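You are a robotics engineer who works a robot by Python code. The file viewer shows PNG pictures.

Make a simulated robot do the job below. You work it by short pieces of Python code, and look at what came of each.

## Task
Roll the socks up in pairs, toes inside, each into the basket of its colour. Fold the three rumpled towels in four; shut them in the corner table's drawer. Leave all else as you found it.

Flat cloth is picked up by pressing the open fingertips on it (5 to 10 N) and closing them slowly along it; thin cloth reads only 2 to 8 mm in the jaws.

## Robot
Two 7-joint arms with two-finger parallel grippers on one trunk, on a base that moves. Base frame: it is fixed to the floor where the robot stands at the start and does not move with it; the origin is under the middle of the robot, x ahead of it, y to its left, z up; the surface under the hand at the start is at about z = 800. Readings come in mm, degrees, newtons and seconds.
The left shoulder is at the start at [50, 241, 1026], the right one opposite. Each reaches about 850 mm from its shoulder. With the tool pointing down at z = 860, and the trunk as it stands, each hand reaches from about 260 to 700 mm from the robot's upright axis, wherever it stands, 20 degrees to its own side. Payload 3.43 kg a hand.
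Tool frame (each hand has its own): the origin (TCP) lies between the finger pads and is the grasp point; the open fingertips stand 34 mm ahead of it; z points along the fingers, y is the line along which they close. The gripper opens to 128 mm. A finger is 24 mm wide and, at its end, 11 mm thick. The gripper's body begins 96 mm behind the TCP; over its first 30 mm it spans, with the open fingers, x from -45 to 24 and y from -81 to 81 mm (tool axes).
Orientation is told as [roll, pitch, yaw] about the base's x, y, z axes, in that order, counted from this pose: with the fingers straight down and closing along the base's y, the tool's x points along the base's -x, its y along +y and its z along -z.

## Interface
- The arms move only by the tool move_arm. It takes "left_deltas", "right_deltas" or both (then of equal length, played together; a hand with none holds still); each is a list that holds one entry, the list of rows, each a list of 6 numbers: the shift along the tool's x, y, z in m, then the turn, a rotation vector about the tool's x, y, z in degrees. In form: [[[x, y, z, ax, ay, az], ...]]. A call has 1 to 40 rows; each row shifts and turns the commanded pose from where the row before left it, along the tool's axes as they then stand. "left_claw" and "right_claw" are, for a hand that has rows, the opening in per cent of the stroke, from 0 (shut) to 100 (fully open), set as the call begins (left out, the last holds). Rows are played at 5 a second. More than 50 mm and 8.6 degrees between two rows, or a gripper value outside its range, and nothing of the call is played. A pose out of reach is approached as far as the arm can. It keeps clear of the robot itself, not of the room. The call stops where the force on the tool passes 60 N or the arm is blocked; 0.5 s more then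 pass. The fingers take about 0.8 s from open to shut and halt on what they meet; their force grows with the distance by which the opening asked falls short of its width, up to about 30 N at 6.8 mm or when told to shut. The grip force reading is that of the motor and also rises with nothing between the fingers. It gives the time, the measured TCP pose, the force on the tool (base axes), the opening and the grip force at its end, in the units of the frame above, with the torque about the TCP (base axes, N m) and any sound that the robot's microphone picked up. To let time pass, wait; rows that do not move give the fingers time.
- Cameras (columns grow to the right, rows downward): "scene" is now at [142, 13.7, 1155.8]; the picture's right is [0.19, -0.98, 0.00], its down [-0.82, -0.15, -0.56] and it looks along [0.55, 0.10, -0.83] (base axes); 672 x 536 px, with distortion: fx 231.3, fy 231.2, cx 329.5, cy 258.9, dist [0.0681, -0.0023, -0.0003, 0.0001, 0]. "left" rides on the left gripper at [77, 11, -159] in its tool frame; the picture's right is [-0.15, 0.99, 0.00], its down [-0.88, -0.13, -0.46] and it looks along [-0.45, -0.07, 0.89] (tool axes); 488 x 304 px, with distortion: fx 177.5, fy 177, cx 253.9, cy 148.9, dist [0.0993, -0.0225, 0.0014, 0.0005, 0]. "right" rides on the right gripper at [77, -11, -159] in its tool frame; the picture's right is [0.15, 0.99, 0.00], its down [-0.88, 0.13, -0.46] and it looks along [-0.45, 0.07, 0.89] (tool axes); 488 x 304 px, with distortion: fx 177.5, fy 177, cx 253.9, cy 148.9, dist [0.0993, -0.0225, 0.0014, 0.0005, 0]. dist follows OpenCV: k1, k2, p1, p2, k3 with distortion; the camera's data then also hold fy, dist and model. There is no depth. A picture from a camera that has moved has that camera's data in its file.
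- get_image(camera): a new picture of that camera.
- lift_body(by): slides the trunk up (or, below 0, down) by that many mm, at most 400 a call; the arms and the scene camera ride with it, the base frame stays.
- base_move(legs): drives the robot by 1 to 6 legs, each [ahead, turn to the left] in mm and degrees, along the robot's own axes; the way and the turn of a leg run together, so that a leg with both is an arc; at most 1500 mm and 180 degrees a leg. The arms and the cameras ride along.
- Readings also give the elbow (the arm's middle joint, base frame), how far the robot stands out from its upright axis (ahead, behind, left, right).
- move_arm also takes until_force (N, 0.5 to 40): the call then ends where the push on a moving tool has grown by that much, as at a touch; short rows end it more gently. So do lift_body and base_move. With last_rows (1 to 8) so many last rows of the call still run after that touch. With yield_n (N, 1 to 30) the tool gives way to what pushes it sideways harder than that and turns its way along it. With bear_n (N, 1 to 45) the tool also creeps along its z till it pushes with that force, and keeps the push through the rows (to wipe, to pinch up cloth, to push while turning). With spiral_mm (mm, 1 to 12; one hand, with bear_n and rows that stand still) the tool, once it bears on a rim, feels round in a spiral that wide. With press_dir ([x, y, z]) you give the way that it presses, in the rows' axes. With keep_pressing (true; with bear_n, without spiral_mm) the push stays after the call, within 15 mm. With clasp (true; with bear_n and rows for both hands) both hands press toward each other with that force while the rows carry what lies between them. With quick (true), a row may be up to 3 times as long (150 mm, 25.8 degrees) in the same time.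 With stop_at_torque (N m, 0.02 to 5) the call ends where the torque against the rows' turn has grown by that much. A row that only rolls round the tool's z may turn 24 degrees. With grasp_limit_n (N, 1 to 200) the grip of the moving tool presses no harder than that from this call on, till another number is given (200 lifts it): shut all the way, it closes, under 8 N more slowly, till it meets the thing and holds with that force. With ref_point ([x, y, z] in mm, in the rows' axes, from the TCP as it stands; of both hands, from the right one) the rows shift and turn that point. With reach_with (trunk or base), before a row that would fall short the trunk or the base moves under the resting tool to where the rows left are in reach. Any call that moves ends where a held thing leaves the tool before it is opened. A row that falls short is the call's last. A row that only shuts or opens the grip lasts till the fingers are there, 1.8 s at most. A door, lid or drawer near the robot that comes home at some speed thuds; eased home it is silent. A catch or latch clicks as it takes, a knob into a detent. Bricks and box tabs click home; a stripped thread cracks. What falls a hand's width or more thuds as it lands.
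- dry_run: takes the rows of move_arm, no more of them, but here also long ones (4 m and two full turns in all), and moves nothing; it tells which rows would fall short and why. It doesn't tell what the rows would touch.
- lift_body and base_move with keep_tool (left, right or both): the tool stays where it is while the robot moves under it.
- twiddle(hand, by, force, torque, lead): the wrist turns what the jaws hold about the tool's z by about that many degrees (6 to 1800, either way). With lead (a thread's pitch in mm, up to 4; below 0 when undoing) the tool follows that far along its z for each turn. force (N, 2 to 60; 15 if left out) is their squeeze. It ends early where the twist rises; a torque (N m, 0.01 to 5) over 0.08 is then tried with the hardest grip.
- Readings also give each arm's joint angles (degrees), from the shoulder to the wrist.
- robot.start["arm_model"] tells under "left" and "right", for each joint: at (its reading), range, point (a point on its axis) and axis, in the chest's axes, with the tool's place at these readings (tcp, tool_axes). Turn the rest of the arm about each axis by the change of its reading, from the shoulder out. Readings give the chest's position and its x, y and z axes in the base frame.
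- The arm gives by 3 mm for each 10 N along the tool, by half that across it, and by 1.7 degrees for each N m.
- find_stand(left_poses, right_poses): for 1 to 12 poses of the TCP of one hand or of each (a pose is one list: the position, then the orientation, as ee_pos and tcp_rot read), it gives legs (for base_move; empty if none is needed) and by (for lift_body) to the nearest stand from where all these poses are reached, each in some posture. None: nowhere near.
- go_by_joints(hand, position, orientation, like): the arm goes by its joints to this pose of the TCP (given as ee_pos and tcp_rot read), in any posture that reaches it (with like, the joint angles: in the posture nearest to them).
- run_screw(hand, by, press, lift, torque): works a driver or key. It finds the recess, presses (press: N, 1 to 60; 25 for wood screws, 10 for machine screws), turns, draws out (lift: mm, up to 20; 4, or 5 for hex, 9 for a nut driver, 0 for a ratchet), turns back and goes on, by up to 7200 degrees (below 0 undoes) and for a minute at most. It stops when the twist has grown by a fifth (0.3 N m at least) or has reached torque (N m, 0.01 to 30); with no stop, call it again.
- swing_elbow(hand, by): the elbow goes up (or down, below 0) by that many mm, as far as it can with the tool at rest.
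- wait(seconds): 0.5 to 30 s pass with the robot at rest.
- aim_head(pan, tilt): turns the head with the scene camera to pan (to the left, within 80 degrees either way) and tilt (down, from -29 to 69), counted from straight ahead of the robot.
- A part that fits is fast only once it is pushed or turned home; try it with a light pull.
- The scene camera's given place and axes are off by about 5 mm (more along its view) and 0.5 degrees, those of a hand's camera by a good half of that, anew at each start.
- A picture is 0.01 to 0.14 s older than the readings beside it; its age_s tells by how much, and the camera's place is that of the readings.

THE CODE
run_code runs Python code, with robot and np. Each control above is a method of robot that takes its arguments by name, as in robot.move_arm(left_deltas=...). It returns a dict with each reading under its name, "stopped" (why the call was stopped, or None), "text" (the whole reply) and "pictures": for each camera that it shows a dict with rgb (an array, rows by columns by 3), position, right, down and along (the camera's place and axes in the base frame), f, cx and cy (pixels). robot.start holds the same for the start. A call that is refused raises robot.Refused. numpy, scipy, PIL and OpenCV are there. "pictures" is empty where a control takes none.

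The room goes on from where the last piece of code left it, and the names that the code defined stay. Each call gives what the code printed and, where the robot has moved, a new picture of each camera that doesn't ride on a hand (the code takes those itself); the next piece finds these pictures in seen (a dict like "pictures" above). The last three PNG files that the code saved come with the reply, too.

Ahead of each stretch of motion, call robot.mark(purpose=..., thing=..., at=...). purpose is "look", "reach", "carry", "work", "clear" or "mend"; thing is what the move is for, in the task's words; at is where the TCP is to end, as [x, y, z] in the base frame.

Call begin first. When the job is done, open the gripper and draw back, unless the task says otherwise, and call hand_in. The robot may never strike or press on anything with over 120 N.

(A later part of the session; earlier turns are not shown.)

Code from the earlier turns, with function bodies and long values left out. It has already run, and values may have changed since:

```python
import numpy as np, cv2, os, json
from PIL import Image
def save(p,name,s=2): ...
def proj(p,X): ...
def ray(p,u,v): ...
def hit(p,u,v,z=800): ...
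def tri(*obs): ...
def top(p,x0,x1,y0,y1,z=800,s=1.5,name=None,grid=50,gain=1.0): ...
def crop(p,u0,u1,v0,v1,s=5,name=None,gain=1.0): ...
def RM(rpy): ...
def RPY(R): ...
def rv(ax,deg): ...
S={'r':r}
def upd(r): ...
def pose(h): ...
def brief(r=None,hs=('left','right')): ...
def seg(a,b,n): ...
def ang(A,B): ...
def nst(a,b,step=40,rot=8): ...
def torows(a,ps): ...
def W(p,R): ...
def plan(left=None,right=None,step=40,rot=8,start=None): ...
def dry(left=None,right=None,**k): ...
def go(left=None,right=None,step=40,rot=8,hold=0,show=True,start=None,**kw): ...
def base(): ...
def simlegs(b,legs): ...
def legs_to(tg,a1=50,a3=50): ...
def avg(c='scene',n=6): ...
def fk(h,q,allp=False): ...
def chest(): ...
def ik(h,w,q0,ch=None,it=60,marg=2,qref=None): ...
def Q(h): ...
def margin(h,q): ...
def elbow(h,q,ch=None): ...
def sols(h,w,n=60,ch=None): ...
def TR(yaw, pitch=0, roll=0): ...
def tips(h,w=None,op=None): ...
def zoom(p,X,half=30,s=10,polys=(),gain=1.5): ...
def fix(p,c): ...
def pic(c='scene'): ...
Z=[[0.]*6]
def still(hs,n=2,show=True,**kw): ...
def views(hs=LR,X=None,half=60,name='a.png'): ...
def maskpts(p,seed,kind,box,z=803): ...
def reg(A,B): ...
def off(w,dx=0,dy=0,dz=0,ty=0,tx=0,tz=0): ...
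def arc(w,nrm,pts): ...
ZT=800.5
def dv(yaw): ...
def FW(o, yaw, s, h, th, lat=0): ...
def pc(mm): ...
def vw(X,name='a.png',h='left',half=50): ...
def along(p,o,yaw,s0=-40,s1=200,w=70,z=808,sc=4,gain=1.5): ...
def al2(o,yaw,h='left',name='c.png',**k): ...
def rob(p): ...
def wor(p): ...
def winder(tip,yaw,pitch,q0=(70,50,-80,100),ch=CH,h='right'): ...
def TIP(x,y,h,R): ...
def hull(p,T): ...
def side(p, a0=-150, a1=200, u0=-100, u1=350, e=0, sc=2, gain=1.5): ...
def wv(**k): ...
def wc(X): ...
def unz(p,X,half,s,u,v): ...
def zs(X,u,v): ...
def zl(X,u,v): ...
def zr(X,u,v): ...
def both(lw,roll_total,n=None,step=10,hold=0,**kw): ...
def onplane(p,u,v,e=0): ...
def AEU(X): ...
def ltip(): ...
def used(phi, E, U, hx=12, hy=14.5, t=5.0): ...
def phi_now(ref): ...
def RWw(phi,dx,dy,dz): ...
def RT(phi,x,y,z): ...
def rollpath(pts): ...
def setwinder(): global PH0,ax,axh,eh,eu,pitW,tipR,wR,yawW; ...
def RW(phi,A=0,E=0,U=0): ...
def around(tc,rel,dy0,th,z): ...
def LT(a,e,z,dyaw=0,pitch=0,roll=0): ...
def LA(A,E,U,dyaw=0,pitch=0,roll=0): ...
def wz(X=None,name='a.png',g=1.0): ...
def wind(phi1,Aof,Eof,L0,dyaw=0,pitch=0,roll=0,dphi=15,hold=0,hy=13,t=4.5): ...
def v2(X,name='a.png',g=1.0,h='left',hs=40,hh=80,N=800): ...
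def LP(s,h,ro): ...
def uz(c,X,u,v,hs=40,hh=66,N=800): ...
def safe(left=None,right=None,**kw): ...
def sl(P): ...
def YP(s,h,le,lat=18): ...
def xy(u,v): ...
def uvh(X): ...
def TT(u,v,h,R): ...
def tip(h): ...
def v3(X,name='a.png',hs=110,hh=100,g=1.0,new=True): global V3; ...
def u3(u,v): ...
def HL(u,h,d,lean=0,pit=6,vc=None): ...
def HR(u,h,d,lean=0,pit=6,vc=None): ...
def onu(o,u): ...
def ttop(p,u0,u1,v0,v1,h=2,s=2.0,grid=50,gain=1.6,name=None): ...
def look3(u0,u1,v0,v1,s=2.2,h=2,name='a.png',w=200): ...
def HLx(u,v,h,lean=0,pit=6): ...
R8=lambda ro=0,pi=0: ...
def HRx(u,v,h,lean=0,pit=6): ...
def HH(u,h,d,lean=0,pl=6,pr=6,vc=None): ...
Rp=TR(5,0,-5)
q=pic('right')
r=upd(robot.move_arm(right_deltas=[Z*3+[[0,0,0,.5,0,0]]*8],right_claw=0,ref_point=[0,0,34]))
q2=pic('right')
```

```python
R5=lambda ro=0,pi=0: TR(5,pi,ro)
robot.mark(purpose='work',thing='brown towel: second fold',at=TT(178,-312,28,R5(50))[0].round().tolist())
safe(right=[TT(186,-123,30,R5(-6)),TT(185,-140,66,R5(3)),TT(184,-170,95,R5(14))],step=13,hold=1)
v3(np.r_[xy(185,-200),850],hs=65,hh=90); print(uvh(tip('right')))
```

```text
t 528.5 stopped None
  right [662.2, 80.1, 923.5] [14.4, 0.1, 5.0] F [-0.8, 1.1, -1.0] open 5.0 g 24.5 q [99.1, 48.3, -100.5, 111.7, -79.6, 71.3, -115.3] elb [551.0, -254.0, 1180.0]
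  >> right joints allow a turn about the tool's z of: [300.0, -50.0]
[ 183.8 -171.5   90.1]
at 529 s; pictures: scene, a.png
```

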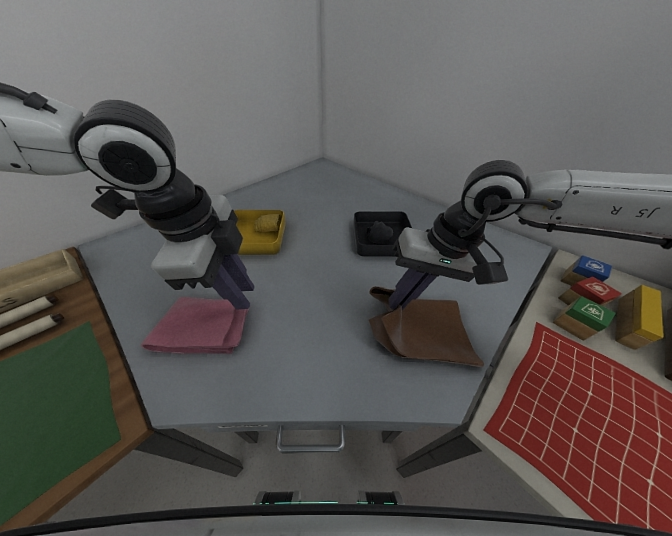

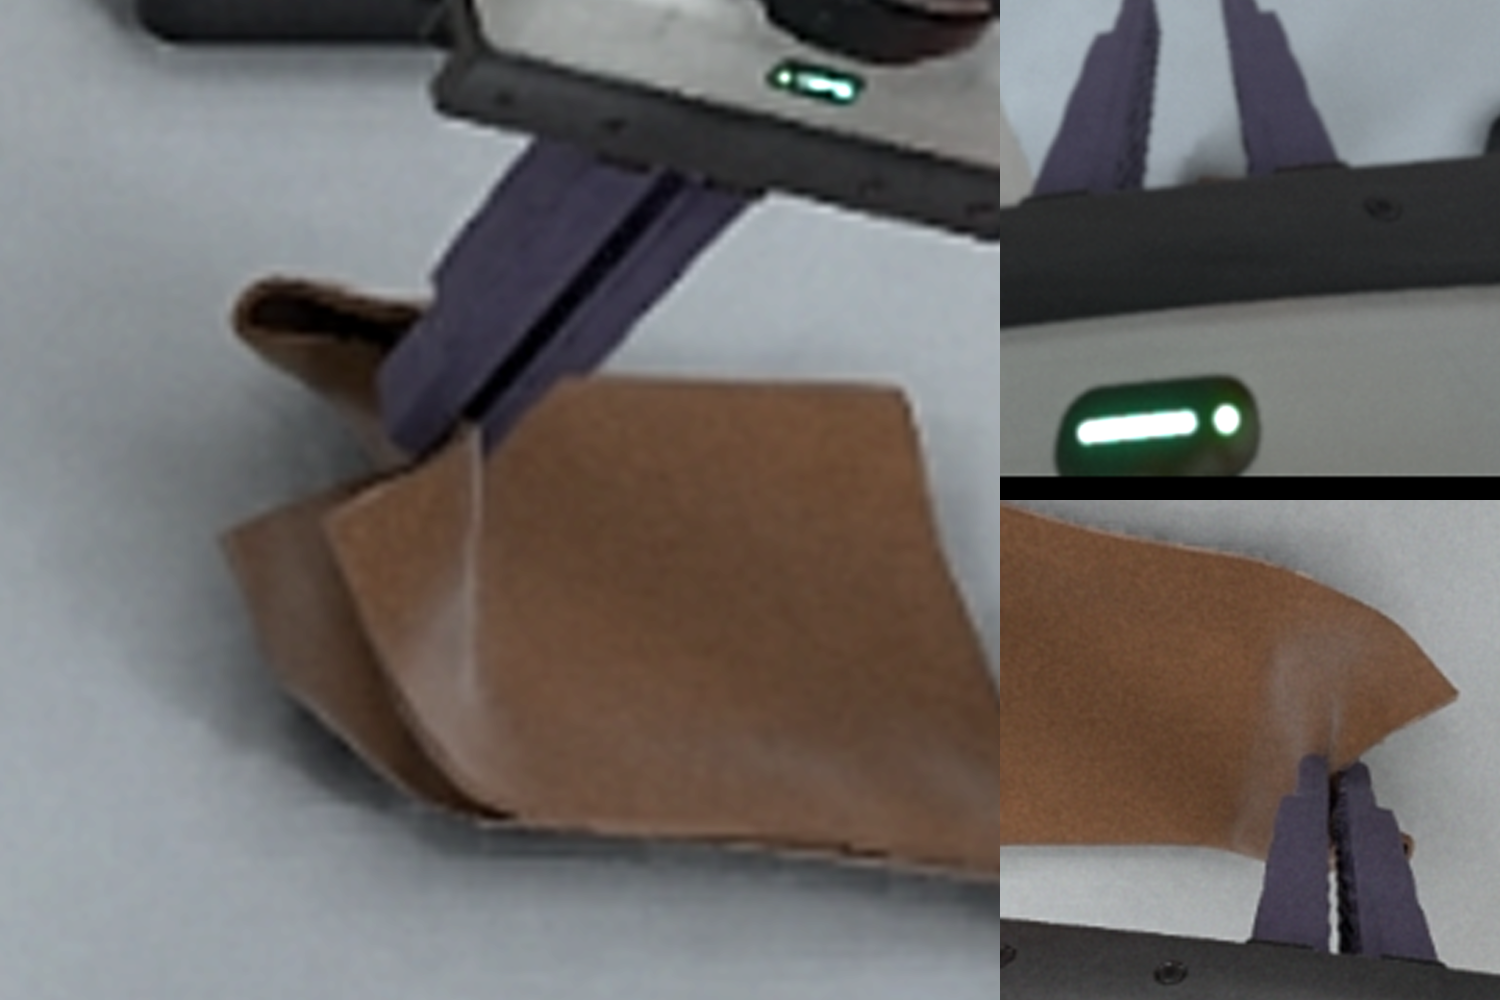

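```python
safe(right=[TT(182,-220,100,R5(30)),TT(180,-270,80,R5(45)),TT(178,-305,55,R5(56))],step=14,rot=6,hold=1)
v3(np.r_[xy(185,-280),830],hs=65,hh=90); print(uvh(tip('right')))
Image.fromarray(np.hstack([ttop(S['scene'],70,300,-400,-170,h=4,s=3.2,grid=25),ttop(S['right'],70,300,-400,-170,h=4,s=3.2,grid=25)])).save('b.png')
```

```text
t 533.6 stopped None
  right [676.9, -72.8, 874.8] [56.0, -0.2, 4.8] F [-2.6, 2.1, 1.5] open 5.0 g 24.1 q [12.5, 56.4, -7.1, 90.1, -67.6, 87.3, -170.5] elb [397.0, -316.0, 983.0]
  >> right joints allow a turn about the tool's z of: [350.0, 0.0]
[ 177.9 -305.2   55.3]
at 534 s; pictures: scene, a.png, b.png
```

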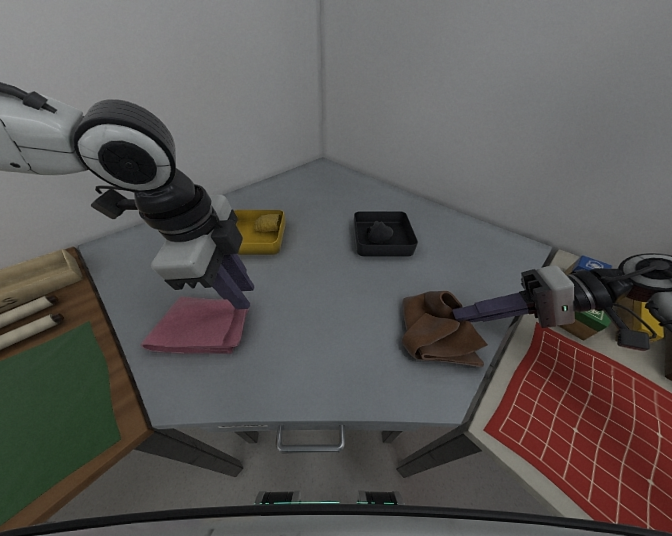

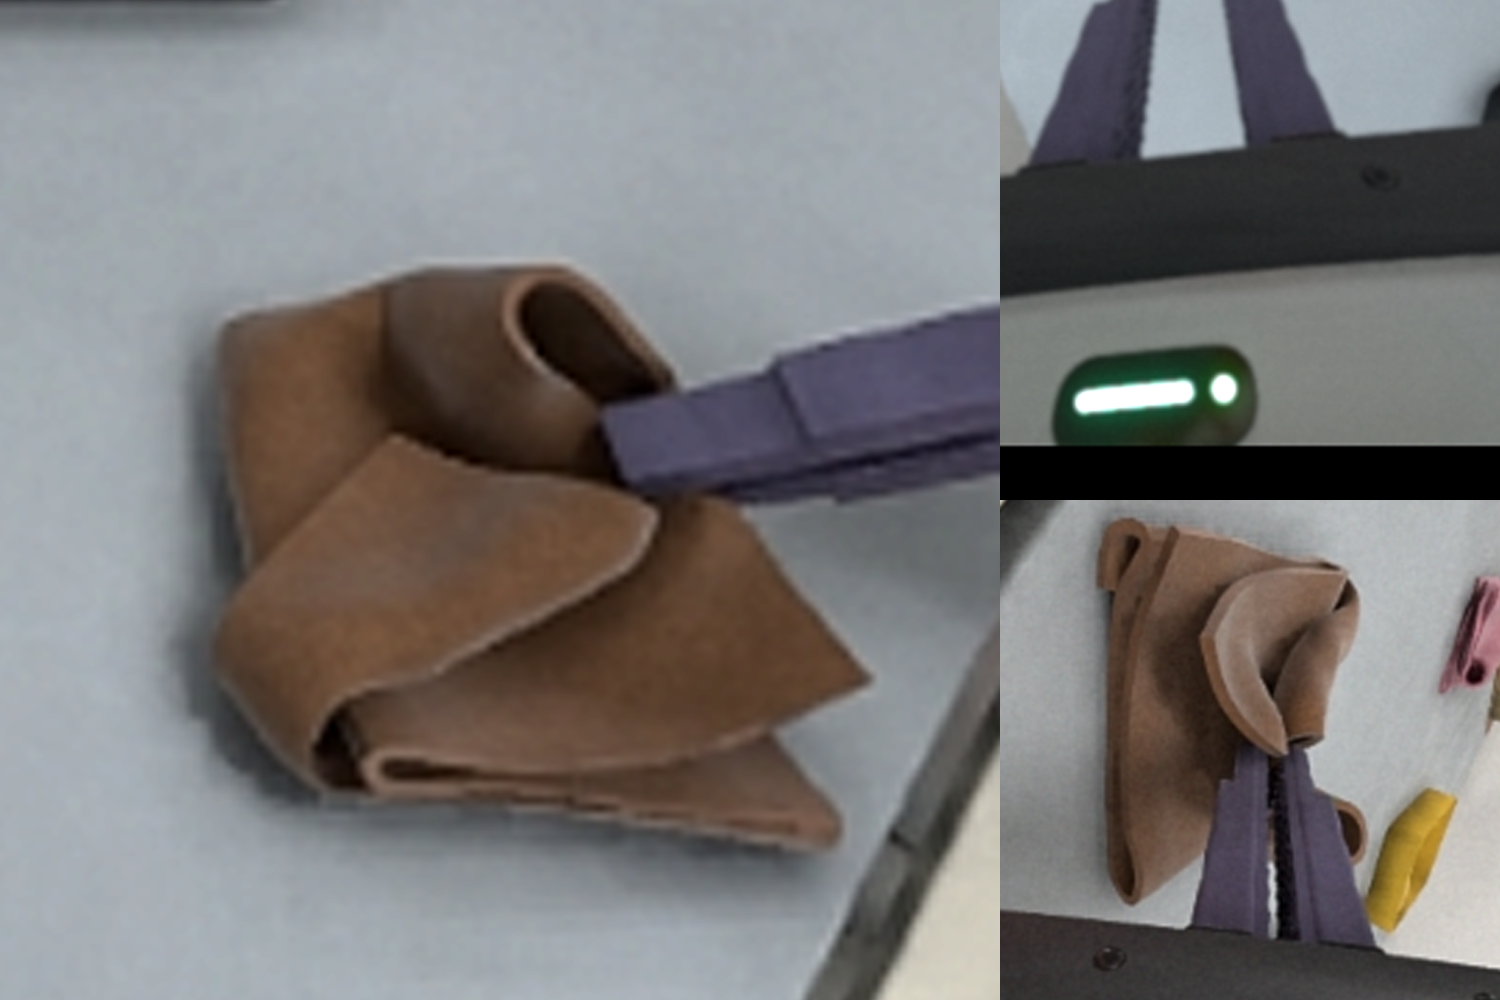

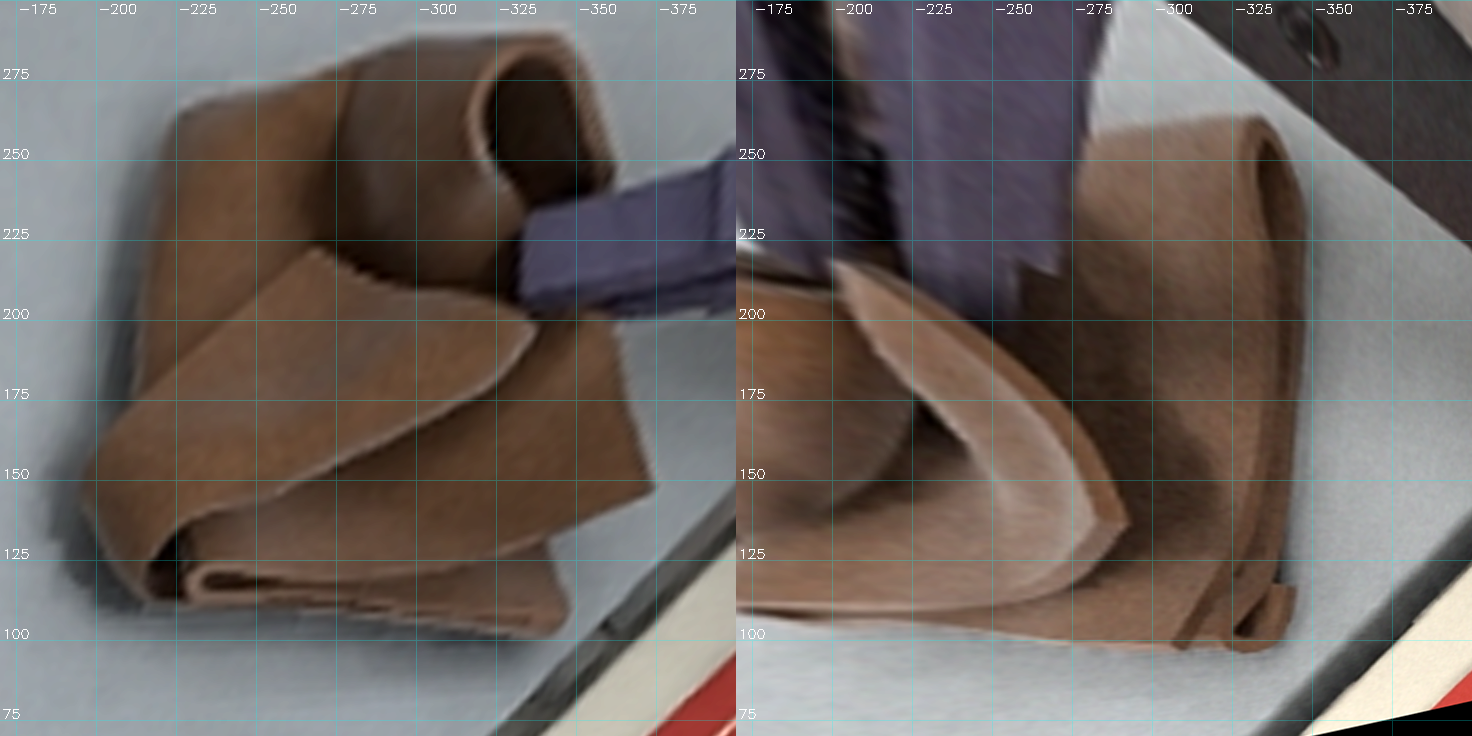

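```python
if safe(right=[TT(178,-313,34,R5(54))],step=9,show=False):
    robot.mark(purpose='clear',thing='brown towel',at=TT(180,-370,110,R5(25))[0].round().tolist())
    go(right=[TT(178,-315,35,R5(54))],right_claw=pc(24),grasp_limit_n=200,hold=2,show=False)
    safe(right=[TT(178,-338,37,R5(53)),TT(178,-360,46,R5(48)),TT(175,-345,115,TR(-15,0,20))],step=[9,12,22],rot=7)
v3(np.r_[xy(185,-280),830],hs=60,hh=70); print(uvh(tip('right')))
Image.fromarray(np.hstack([ttop(S['scene'],70,300,-400,-170,h=10,s=3.2,grid=25),ttop(S['right'],70,300,-400,-170,h=10,s=3.2,grid=25)])).save('b.png')
```

```text
t 538.3 stopped None
  right [675.1, -96.4, 947.4] [19.7, 0.3, -15.3] F [0.2, 0.3, 0.5] open 23.9 g 0.1 q [31.4, 62.6, -13.0, 113.5, -92.9, 101.5, -121.7] elb [435.0, -327.0, 1034.0]
  >> right joints allow a turn about the tool's z of: [290.0, -50.0]
[ 175.4 -345.9  114.9]
at 538 s; pictures: scene, a.png, b.png
```

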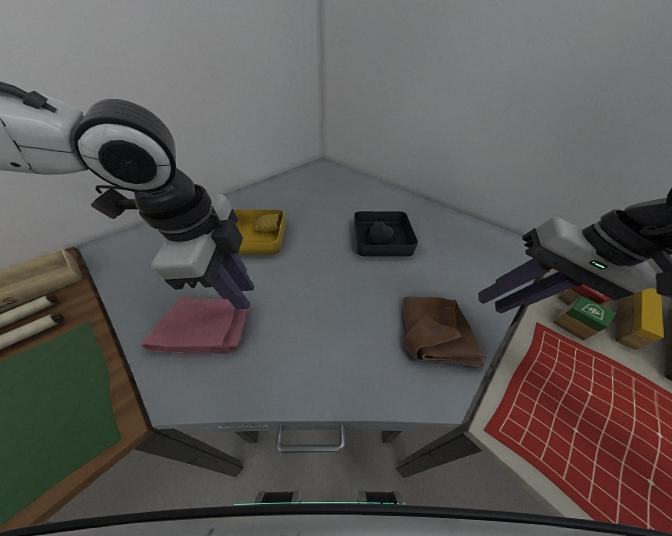

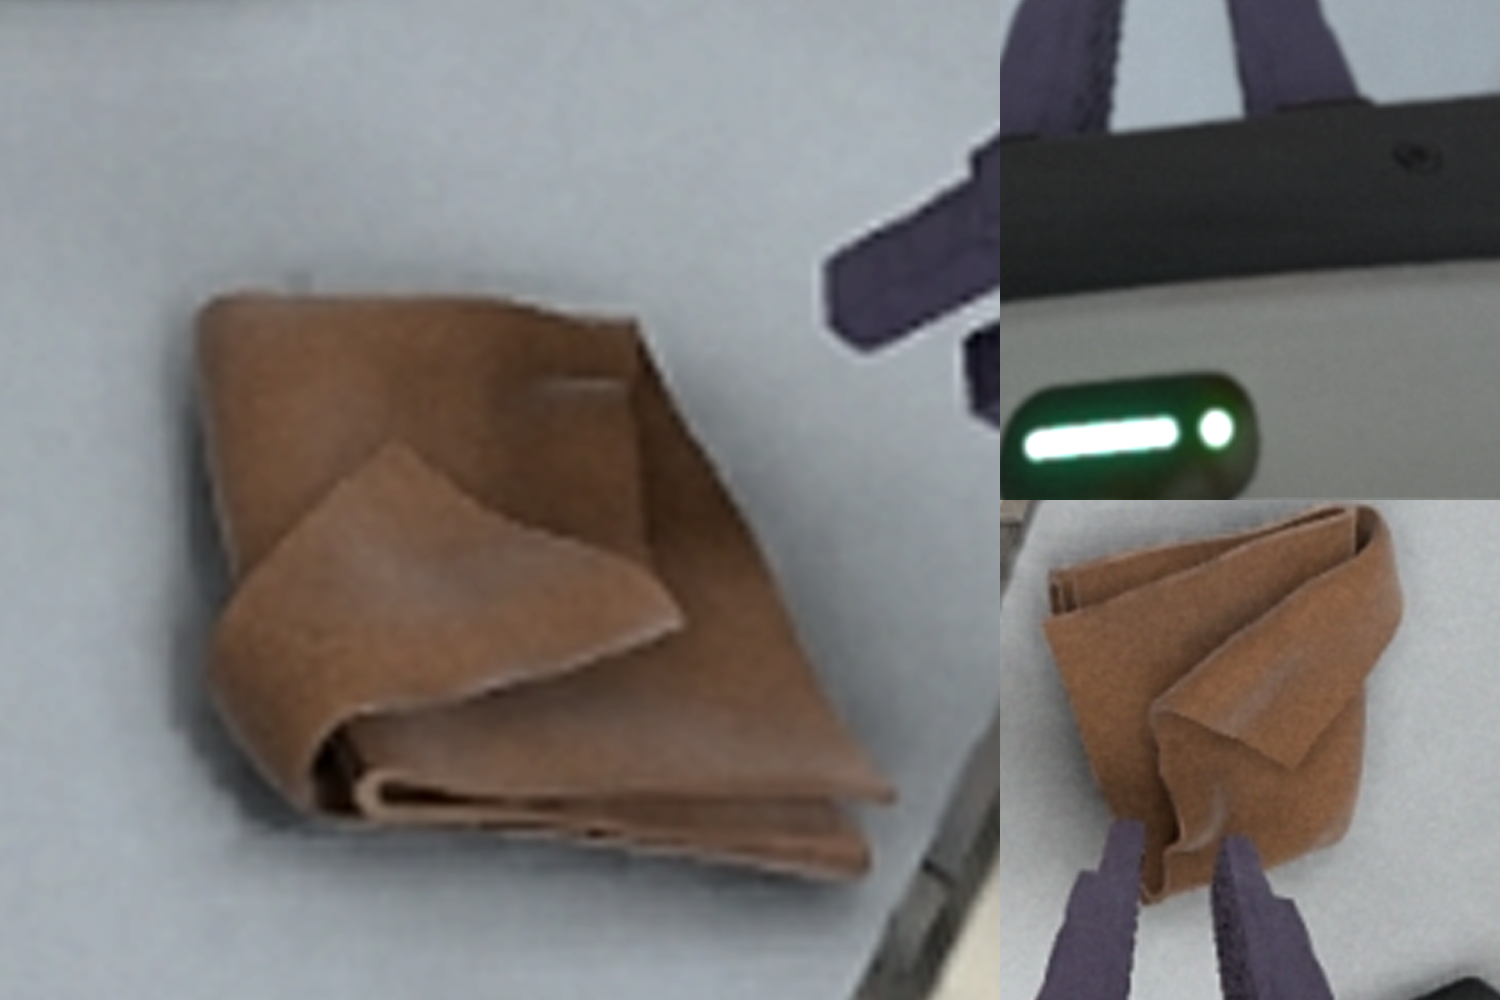

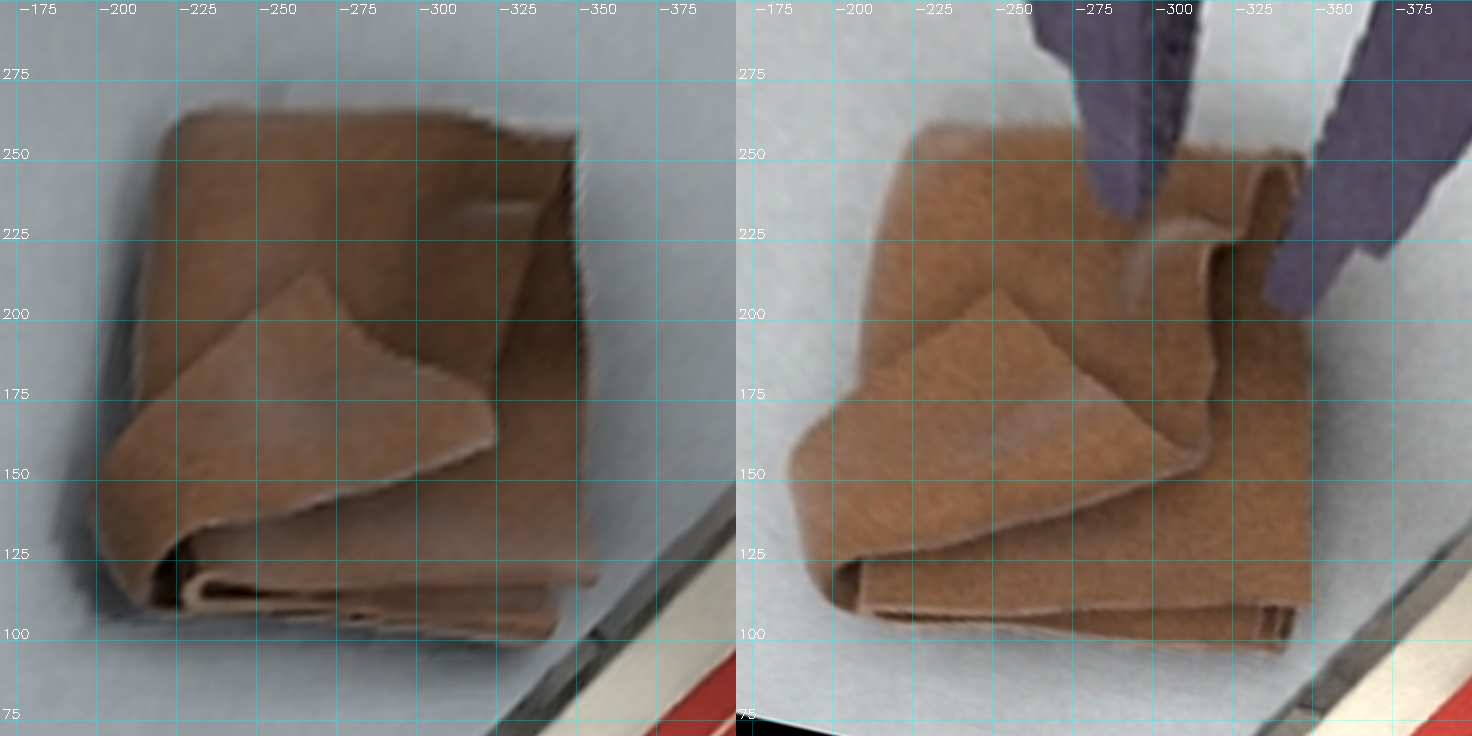

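```python
brief()
print(S['r']['text'])
for cc in('scene','left','right'): S[cc]=avg(cc,4)
save(S['scene'],'s.png',2)
a=ttop(S['scene'],50,320,-400,-150,8,3.5); b=ttop(S['right'],50,320,-400,-150,8,3.5,gain=1.5)
Image.fromarray(np.hstack([a,b])).save('a.png')
save(S['right'],'r.png',3)
```

```text
t 538.3 stopped None
  left [592.0, 376.8, 984.2] [5.2, -5.9, -81.9] F [-1.1, -0.6, 0.6] open 26.0 g 0.0 q [128.1, 43.5, -120.9, 119.7, 109.9, -67.6, -23.3] elb [395.0, 634.0, 1287.0]
  right [675.1, -96.4, 947.4] [19.7, 0.3, -15.3] F [0.2, 0.3, 0.5] open 23.9 g 0.1 q [31.4, 62.6, -13.0, 113.5, -92.9, 101.5, -121.7] elb [435.0, -327.0, 1034.0]
  >> right joints allow a turn about the tool's z of: [290.0, -50.0]
time_s: 538.3
left_ee_pos: [592.0, 376.8, 984.2]
left_tcp_rot: [5.2, -5.9, -81.9]
left_contact_force: [-1.1, -0.6, 0.6]
left_moment: [0.18, -0.2, 0.15]
left_opening: 26.0
left_grip_force: 0.0
left_joint angles: [128.1, 43.5, -120.9, 119.7, 109.9, -67.6, -23.3]
left_elbow: [395.0, 634.0, 1287.0]
right_ee_pos: [675.1, -96.4, 947.4]
right_tcp_rot: [19.7, 0.3, -15.3]
right_contact_force: [0.2, 0.3, 0.5]
right_moment: [-0.1, 0.03, -0.21]
right_opening: 23.9
right_grip_force: 0.1
right_joint angles: [31.4, 62.6, -13.0, 113.5, -92.9, 101.5, -121.7]
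right_elbow: [435.0, -327.0, 1034.0]
right joints allow a turn about the tool's z of: [290.0, -50.0]
trunk travel left (down, up): [-320.0, 81.0]
robot x, y, heading: [218.5, 159.9, 8.4]
stands out: [460.0, 280.0, 510.0, 590.0]
chest position: [218.6, 161.3, 1149.3]
chest axes: [[0.9894, 0.1449, 0.0002], [-0.1449, 0.9894, 0.0002], [-0.0001, -0.0002, 1.0]]
head pan, tilt: [0.0, 45.0]
at 538 s; pictures: s.png, a.png, r.png
```

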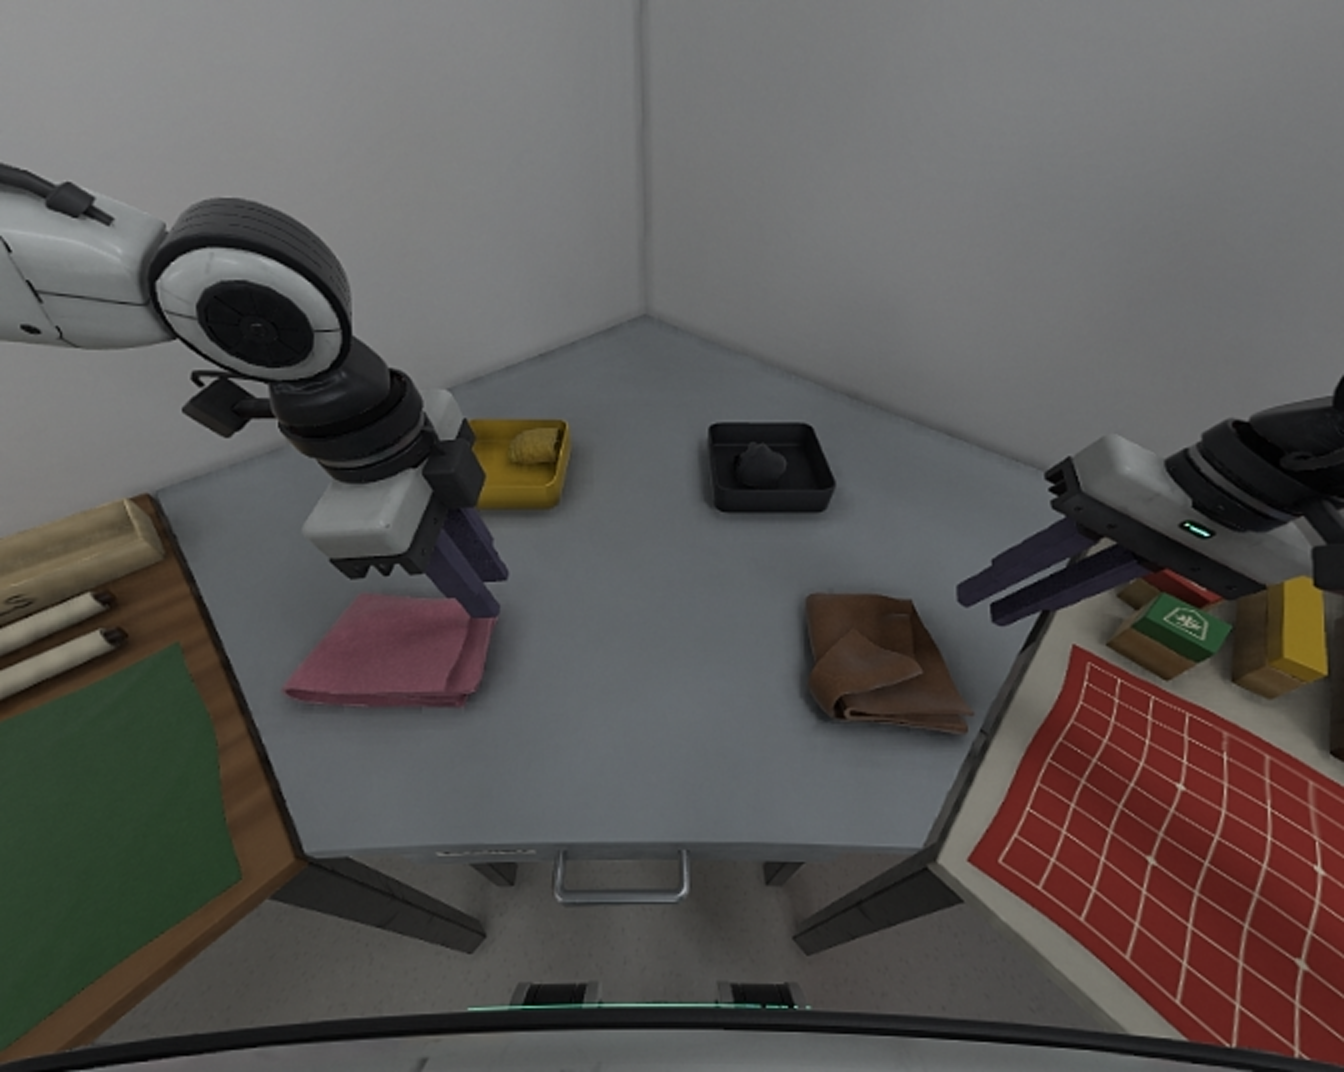

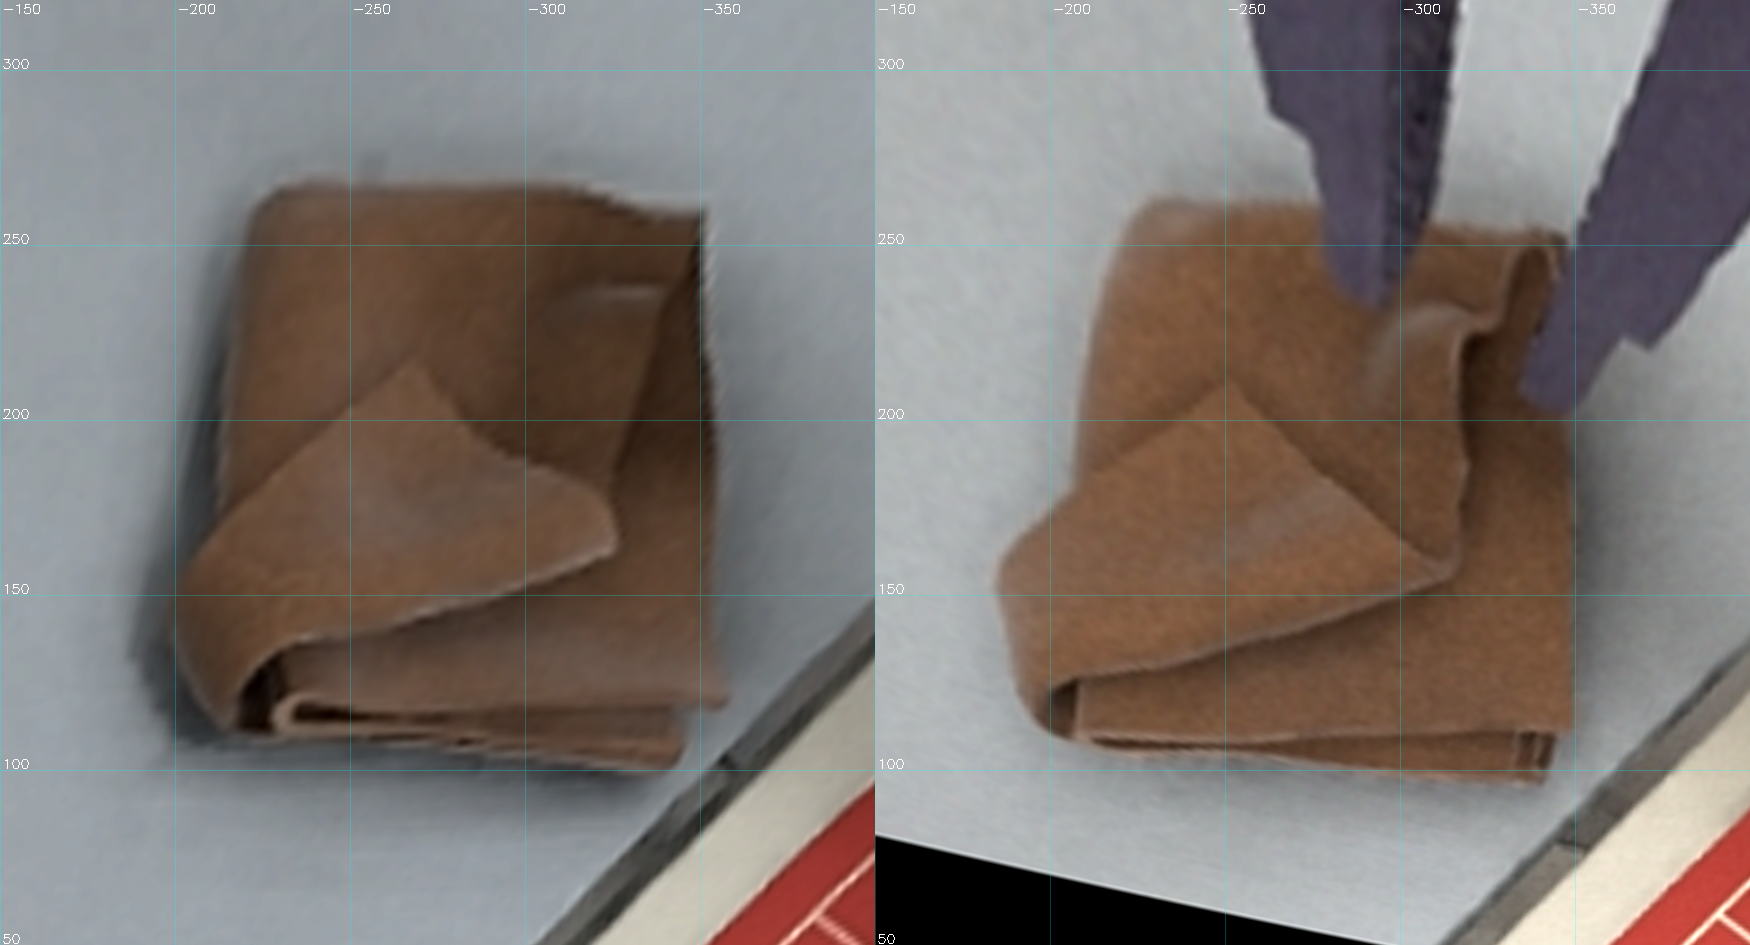

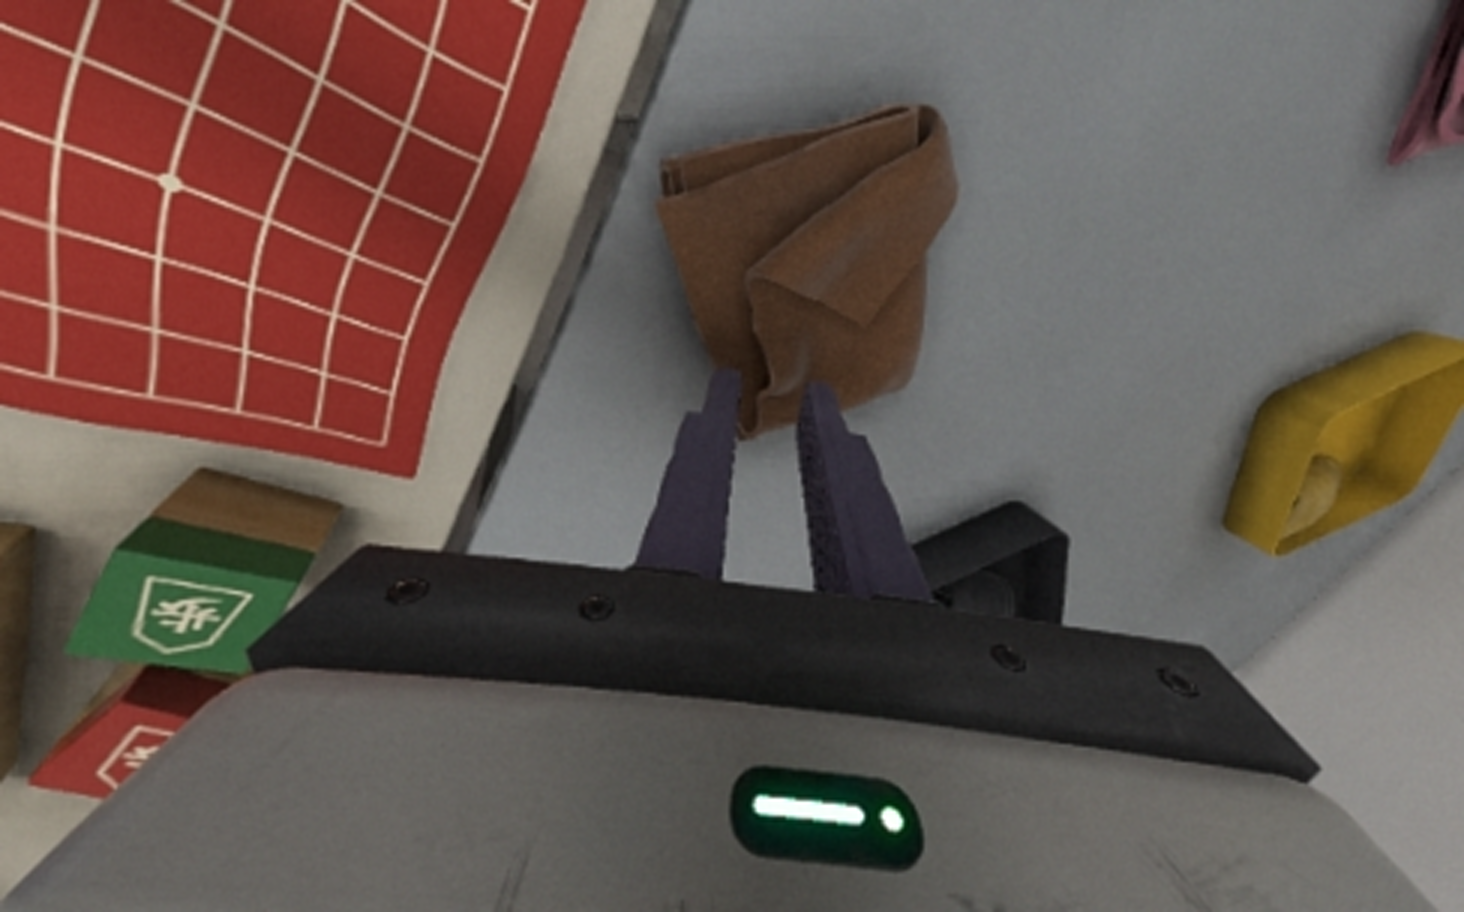

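```python
def tp(p,u,v,h=8):
    X=np.array([*xy(u,v),ZT+h]); a,b=proj(p,X); return (p,a,b)
def pa(px,py,s=3.5,u1=320,v1=-150,W=875):
    c='scene' if px<W else 'right'; px=px%W
    return tp(S[c],u1-py/s,v1-px/s)
for nm,a,b in [('tip',(413,367),(1227,381)),('loopR',(615,545),(1455,572)),('c3',(727,705),(1573,728)),('c2',(683,760),(1542,785)),('farR',(706,208),(1563,235))]:
    X,e=tri(pa(*a),pa(*b)); print(nm,uvh(X),e)
Ra=TR(-81.8,0,0); Rb=TR(-40,0,40)
W=[TT(200,-255,60,Ra),TT(200,-255,14,Ra),TT(180,-270,70,TR(-70,0,10)),TT(130,-310,60,TR(-55,0,25)),TT(100,-335,24,Rb)]
dry(right=W,step=60,rot=12)
```

```text
tip [ 202.9 -259.1   26.5] [0.5, 0.5]
loopR [ 155.1 -318.1   21. ] [2.2, 2.2]
c3 [ 112.  -350.3   19.8] [1.6, 1.6]
c2 [  97.4 -340.8   15.9] [2.4, 2.4]
farR [ 252.4 -346.9   14.4] [3.0, 3.0]
every row is in reach
at 538 s; pictures: scene
```

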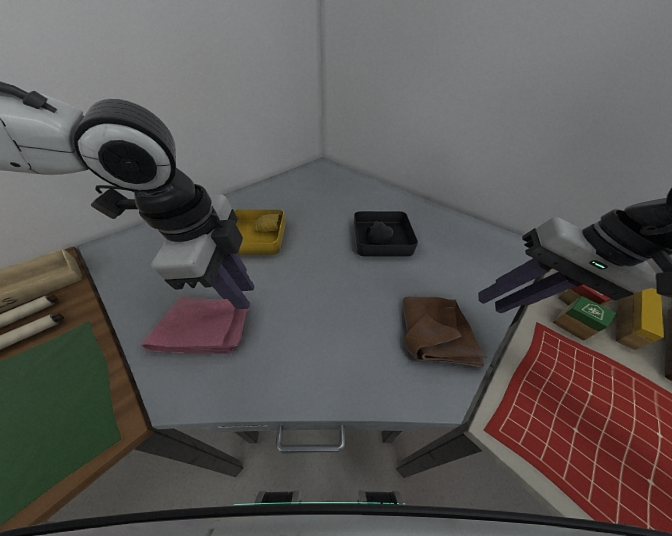

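```python
Ra=TR(-81.8,0,0)
robot.mark(purpose='mend',thing='brown towel',at=list(TT(190,-256,14,Ra)[0].round()))
safe(right=[TT(190,-256,48,Ra)],right_claw=pc(36))
v2([*xy(195,-256),ZT+25],h='right',hs=50,hh=80)
```

```text
t 540.7 stopped None
  right [678.9, 6.6, 883.1] [0.1, -0.1, -81.5] F [0.6, -0.2, -0.1] open 36.0 g 0.2 q [62.9, 46.5, -61.4, 109.7, -105.1, 103.5, -33.5] elb [537.0, -250.0, 1054.0]
  >> right joints allow a turn about the tool's z of: [210.0, -140.0]
at 541 s; pictures: scene, a.png
```

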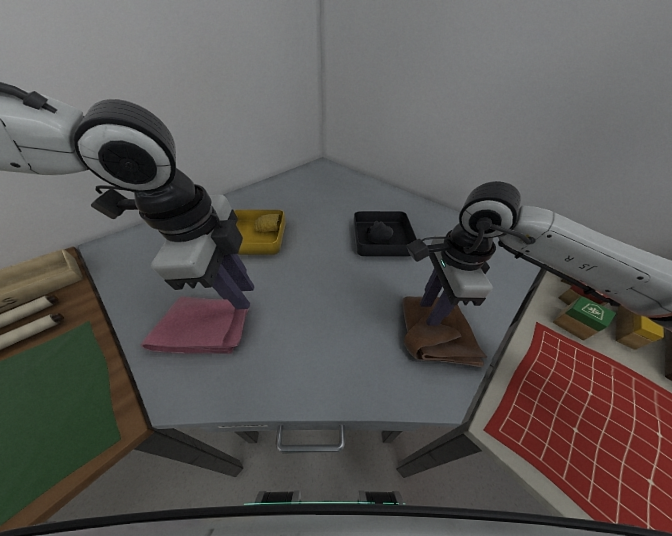

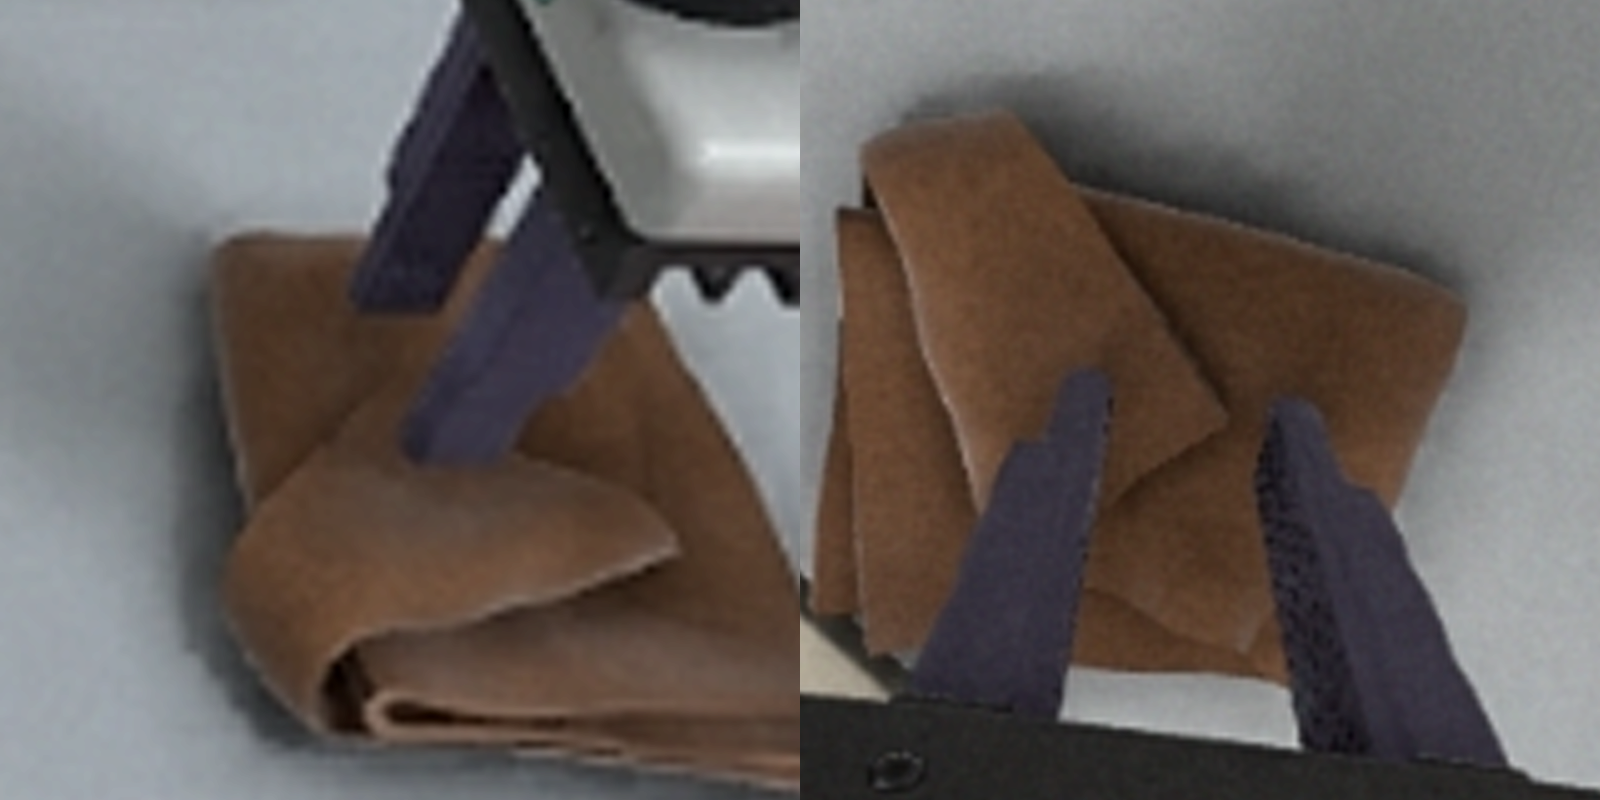

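```python
go(right=[TT(190,-257,19,Ra)],step=15)
still(['right'],3,bear_n=5,grasp_limit_n=24)
print(uvh(tip('right')))
v2([*xy(195,-256),ZT+15],h='right',hs=50,hh=60)
```

```text
t 541.5 stopped None
  right [680.0, 4.9, 853.6] [0.1, -0.1, -81.9] F [-1.6, 1.1, 2.4] open 36.0 g 0.5 q [59.9, 46.8, -63.0, 108.6, -108.1, 100.0, -34.5] elb [531.0, -252.0, 1044.0]
  >> right joints allow a turn about the tool's z of: [210.0, -140.0]
t 542.4 stopped None
  right [680.0, 5.0, 852.3] [0.1, 0.0, -81.9] F [-1.9, 1.1, 3.3] open 36.0 g 0.8 q [59.8, 46.8, -63.0, 108.5, -108.2, 99.8, -34.5] elb [531.0, -252.0, 1043.0]
  >> right joints allow a turn about the tool's z of: [210.0, -140.0]
[ 190.4 -256.8   17.8]
at 542 s; pictures: scene, a.png
```

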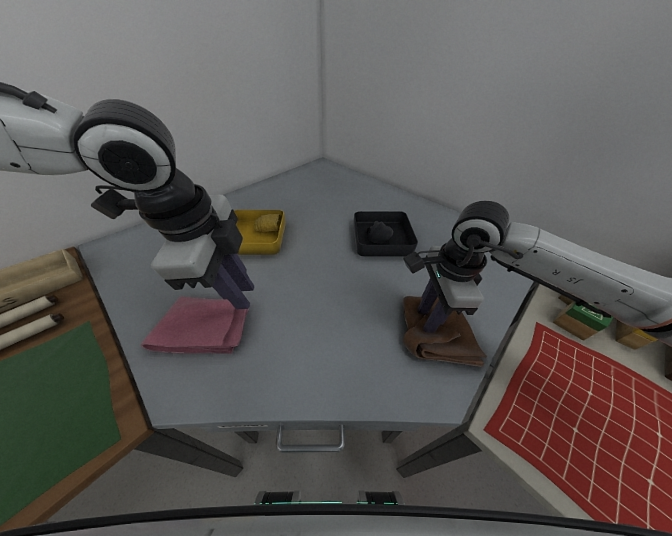

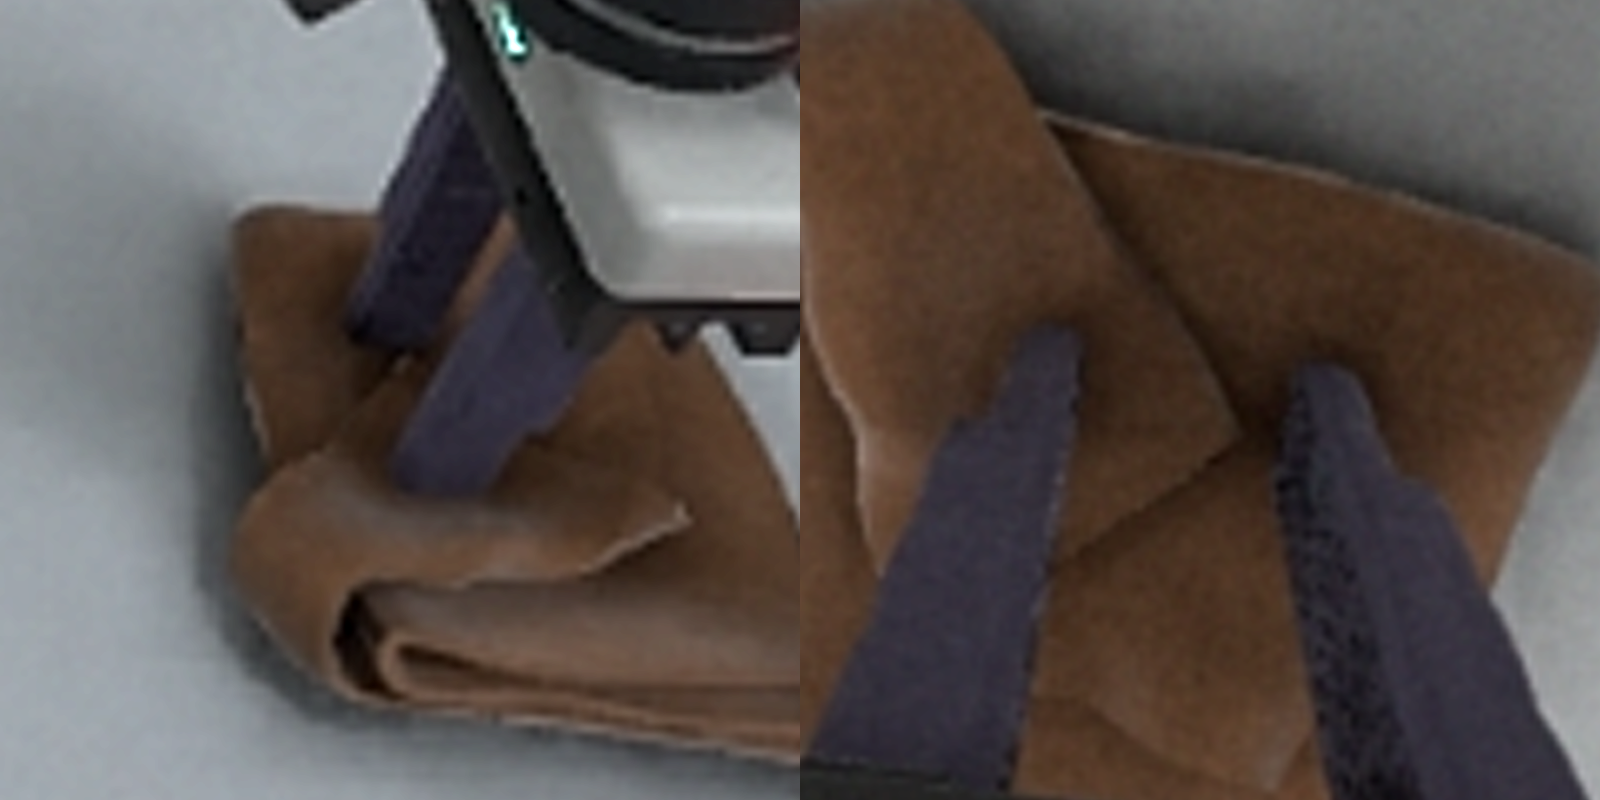

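```python
go(right=[TT(196,-257,16.5,Ra)],step=1.5,right_claw=0,hold=4)
v2([*xy(195,-256),ZT+15],h='right',hs=50,hh=60)
```

```text
t 544.1 stopped None
  right [685.0, 4.8, 851.0] [0.0, 0.0, -81.6] F [-2.2, -0.1, 4.3] open 3.1 g 30.1 q [60.0, 46.4, -63.1, 107.2, -108.3, 99.6, -35.6] elb [533.0, -250.0, 1043.0]
  >> right joints allow a turn about the tool's z of: [210.0, -140.0]
at 544 s; pictures: scene, a.png
```

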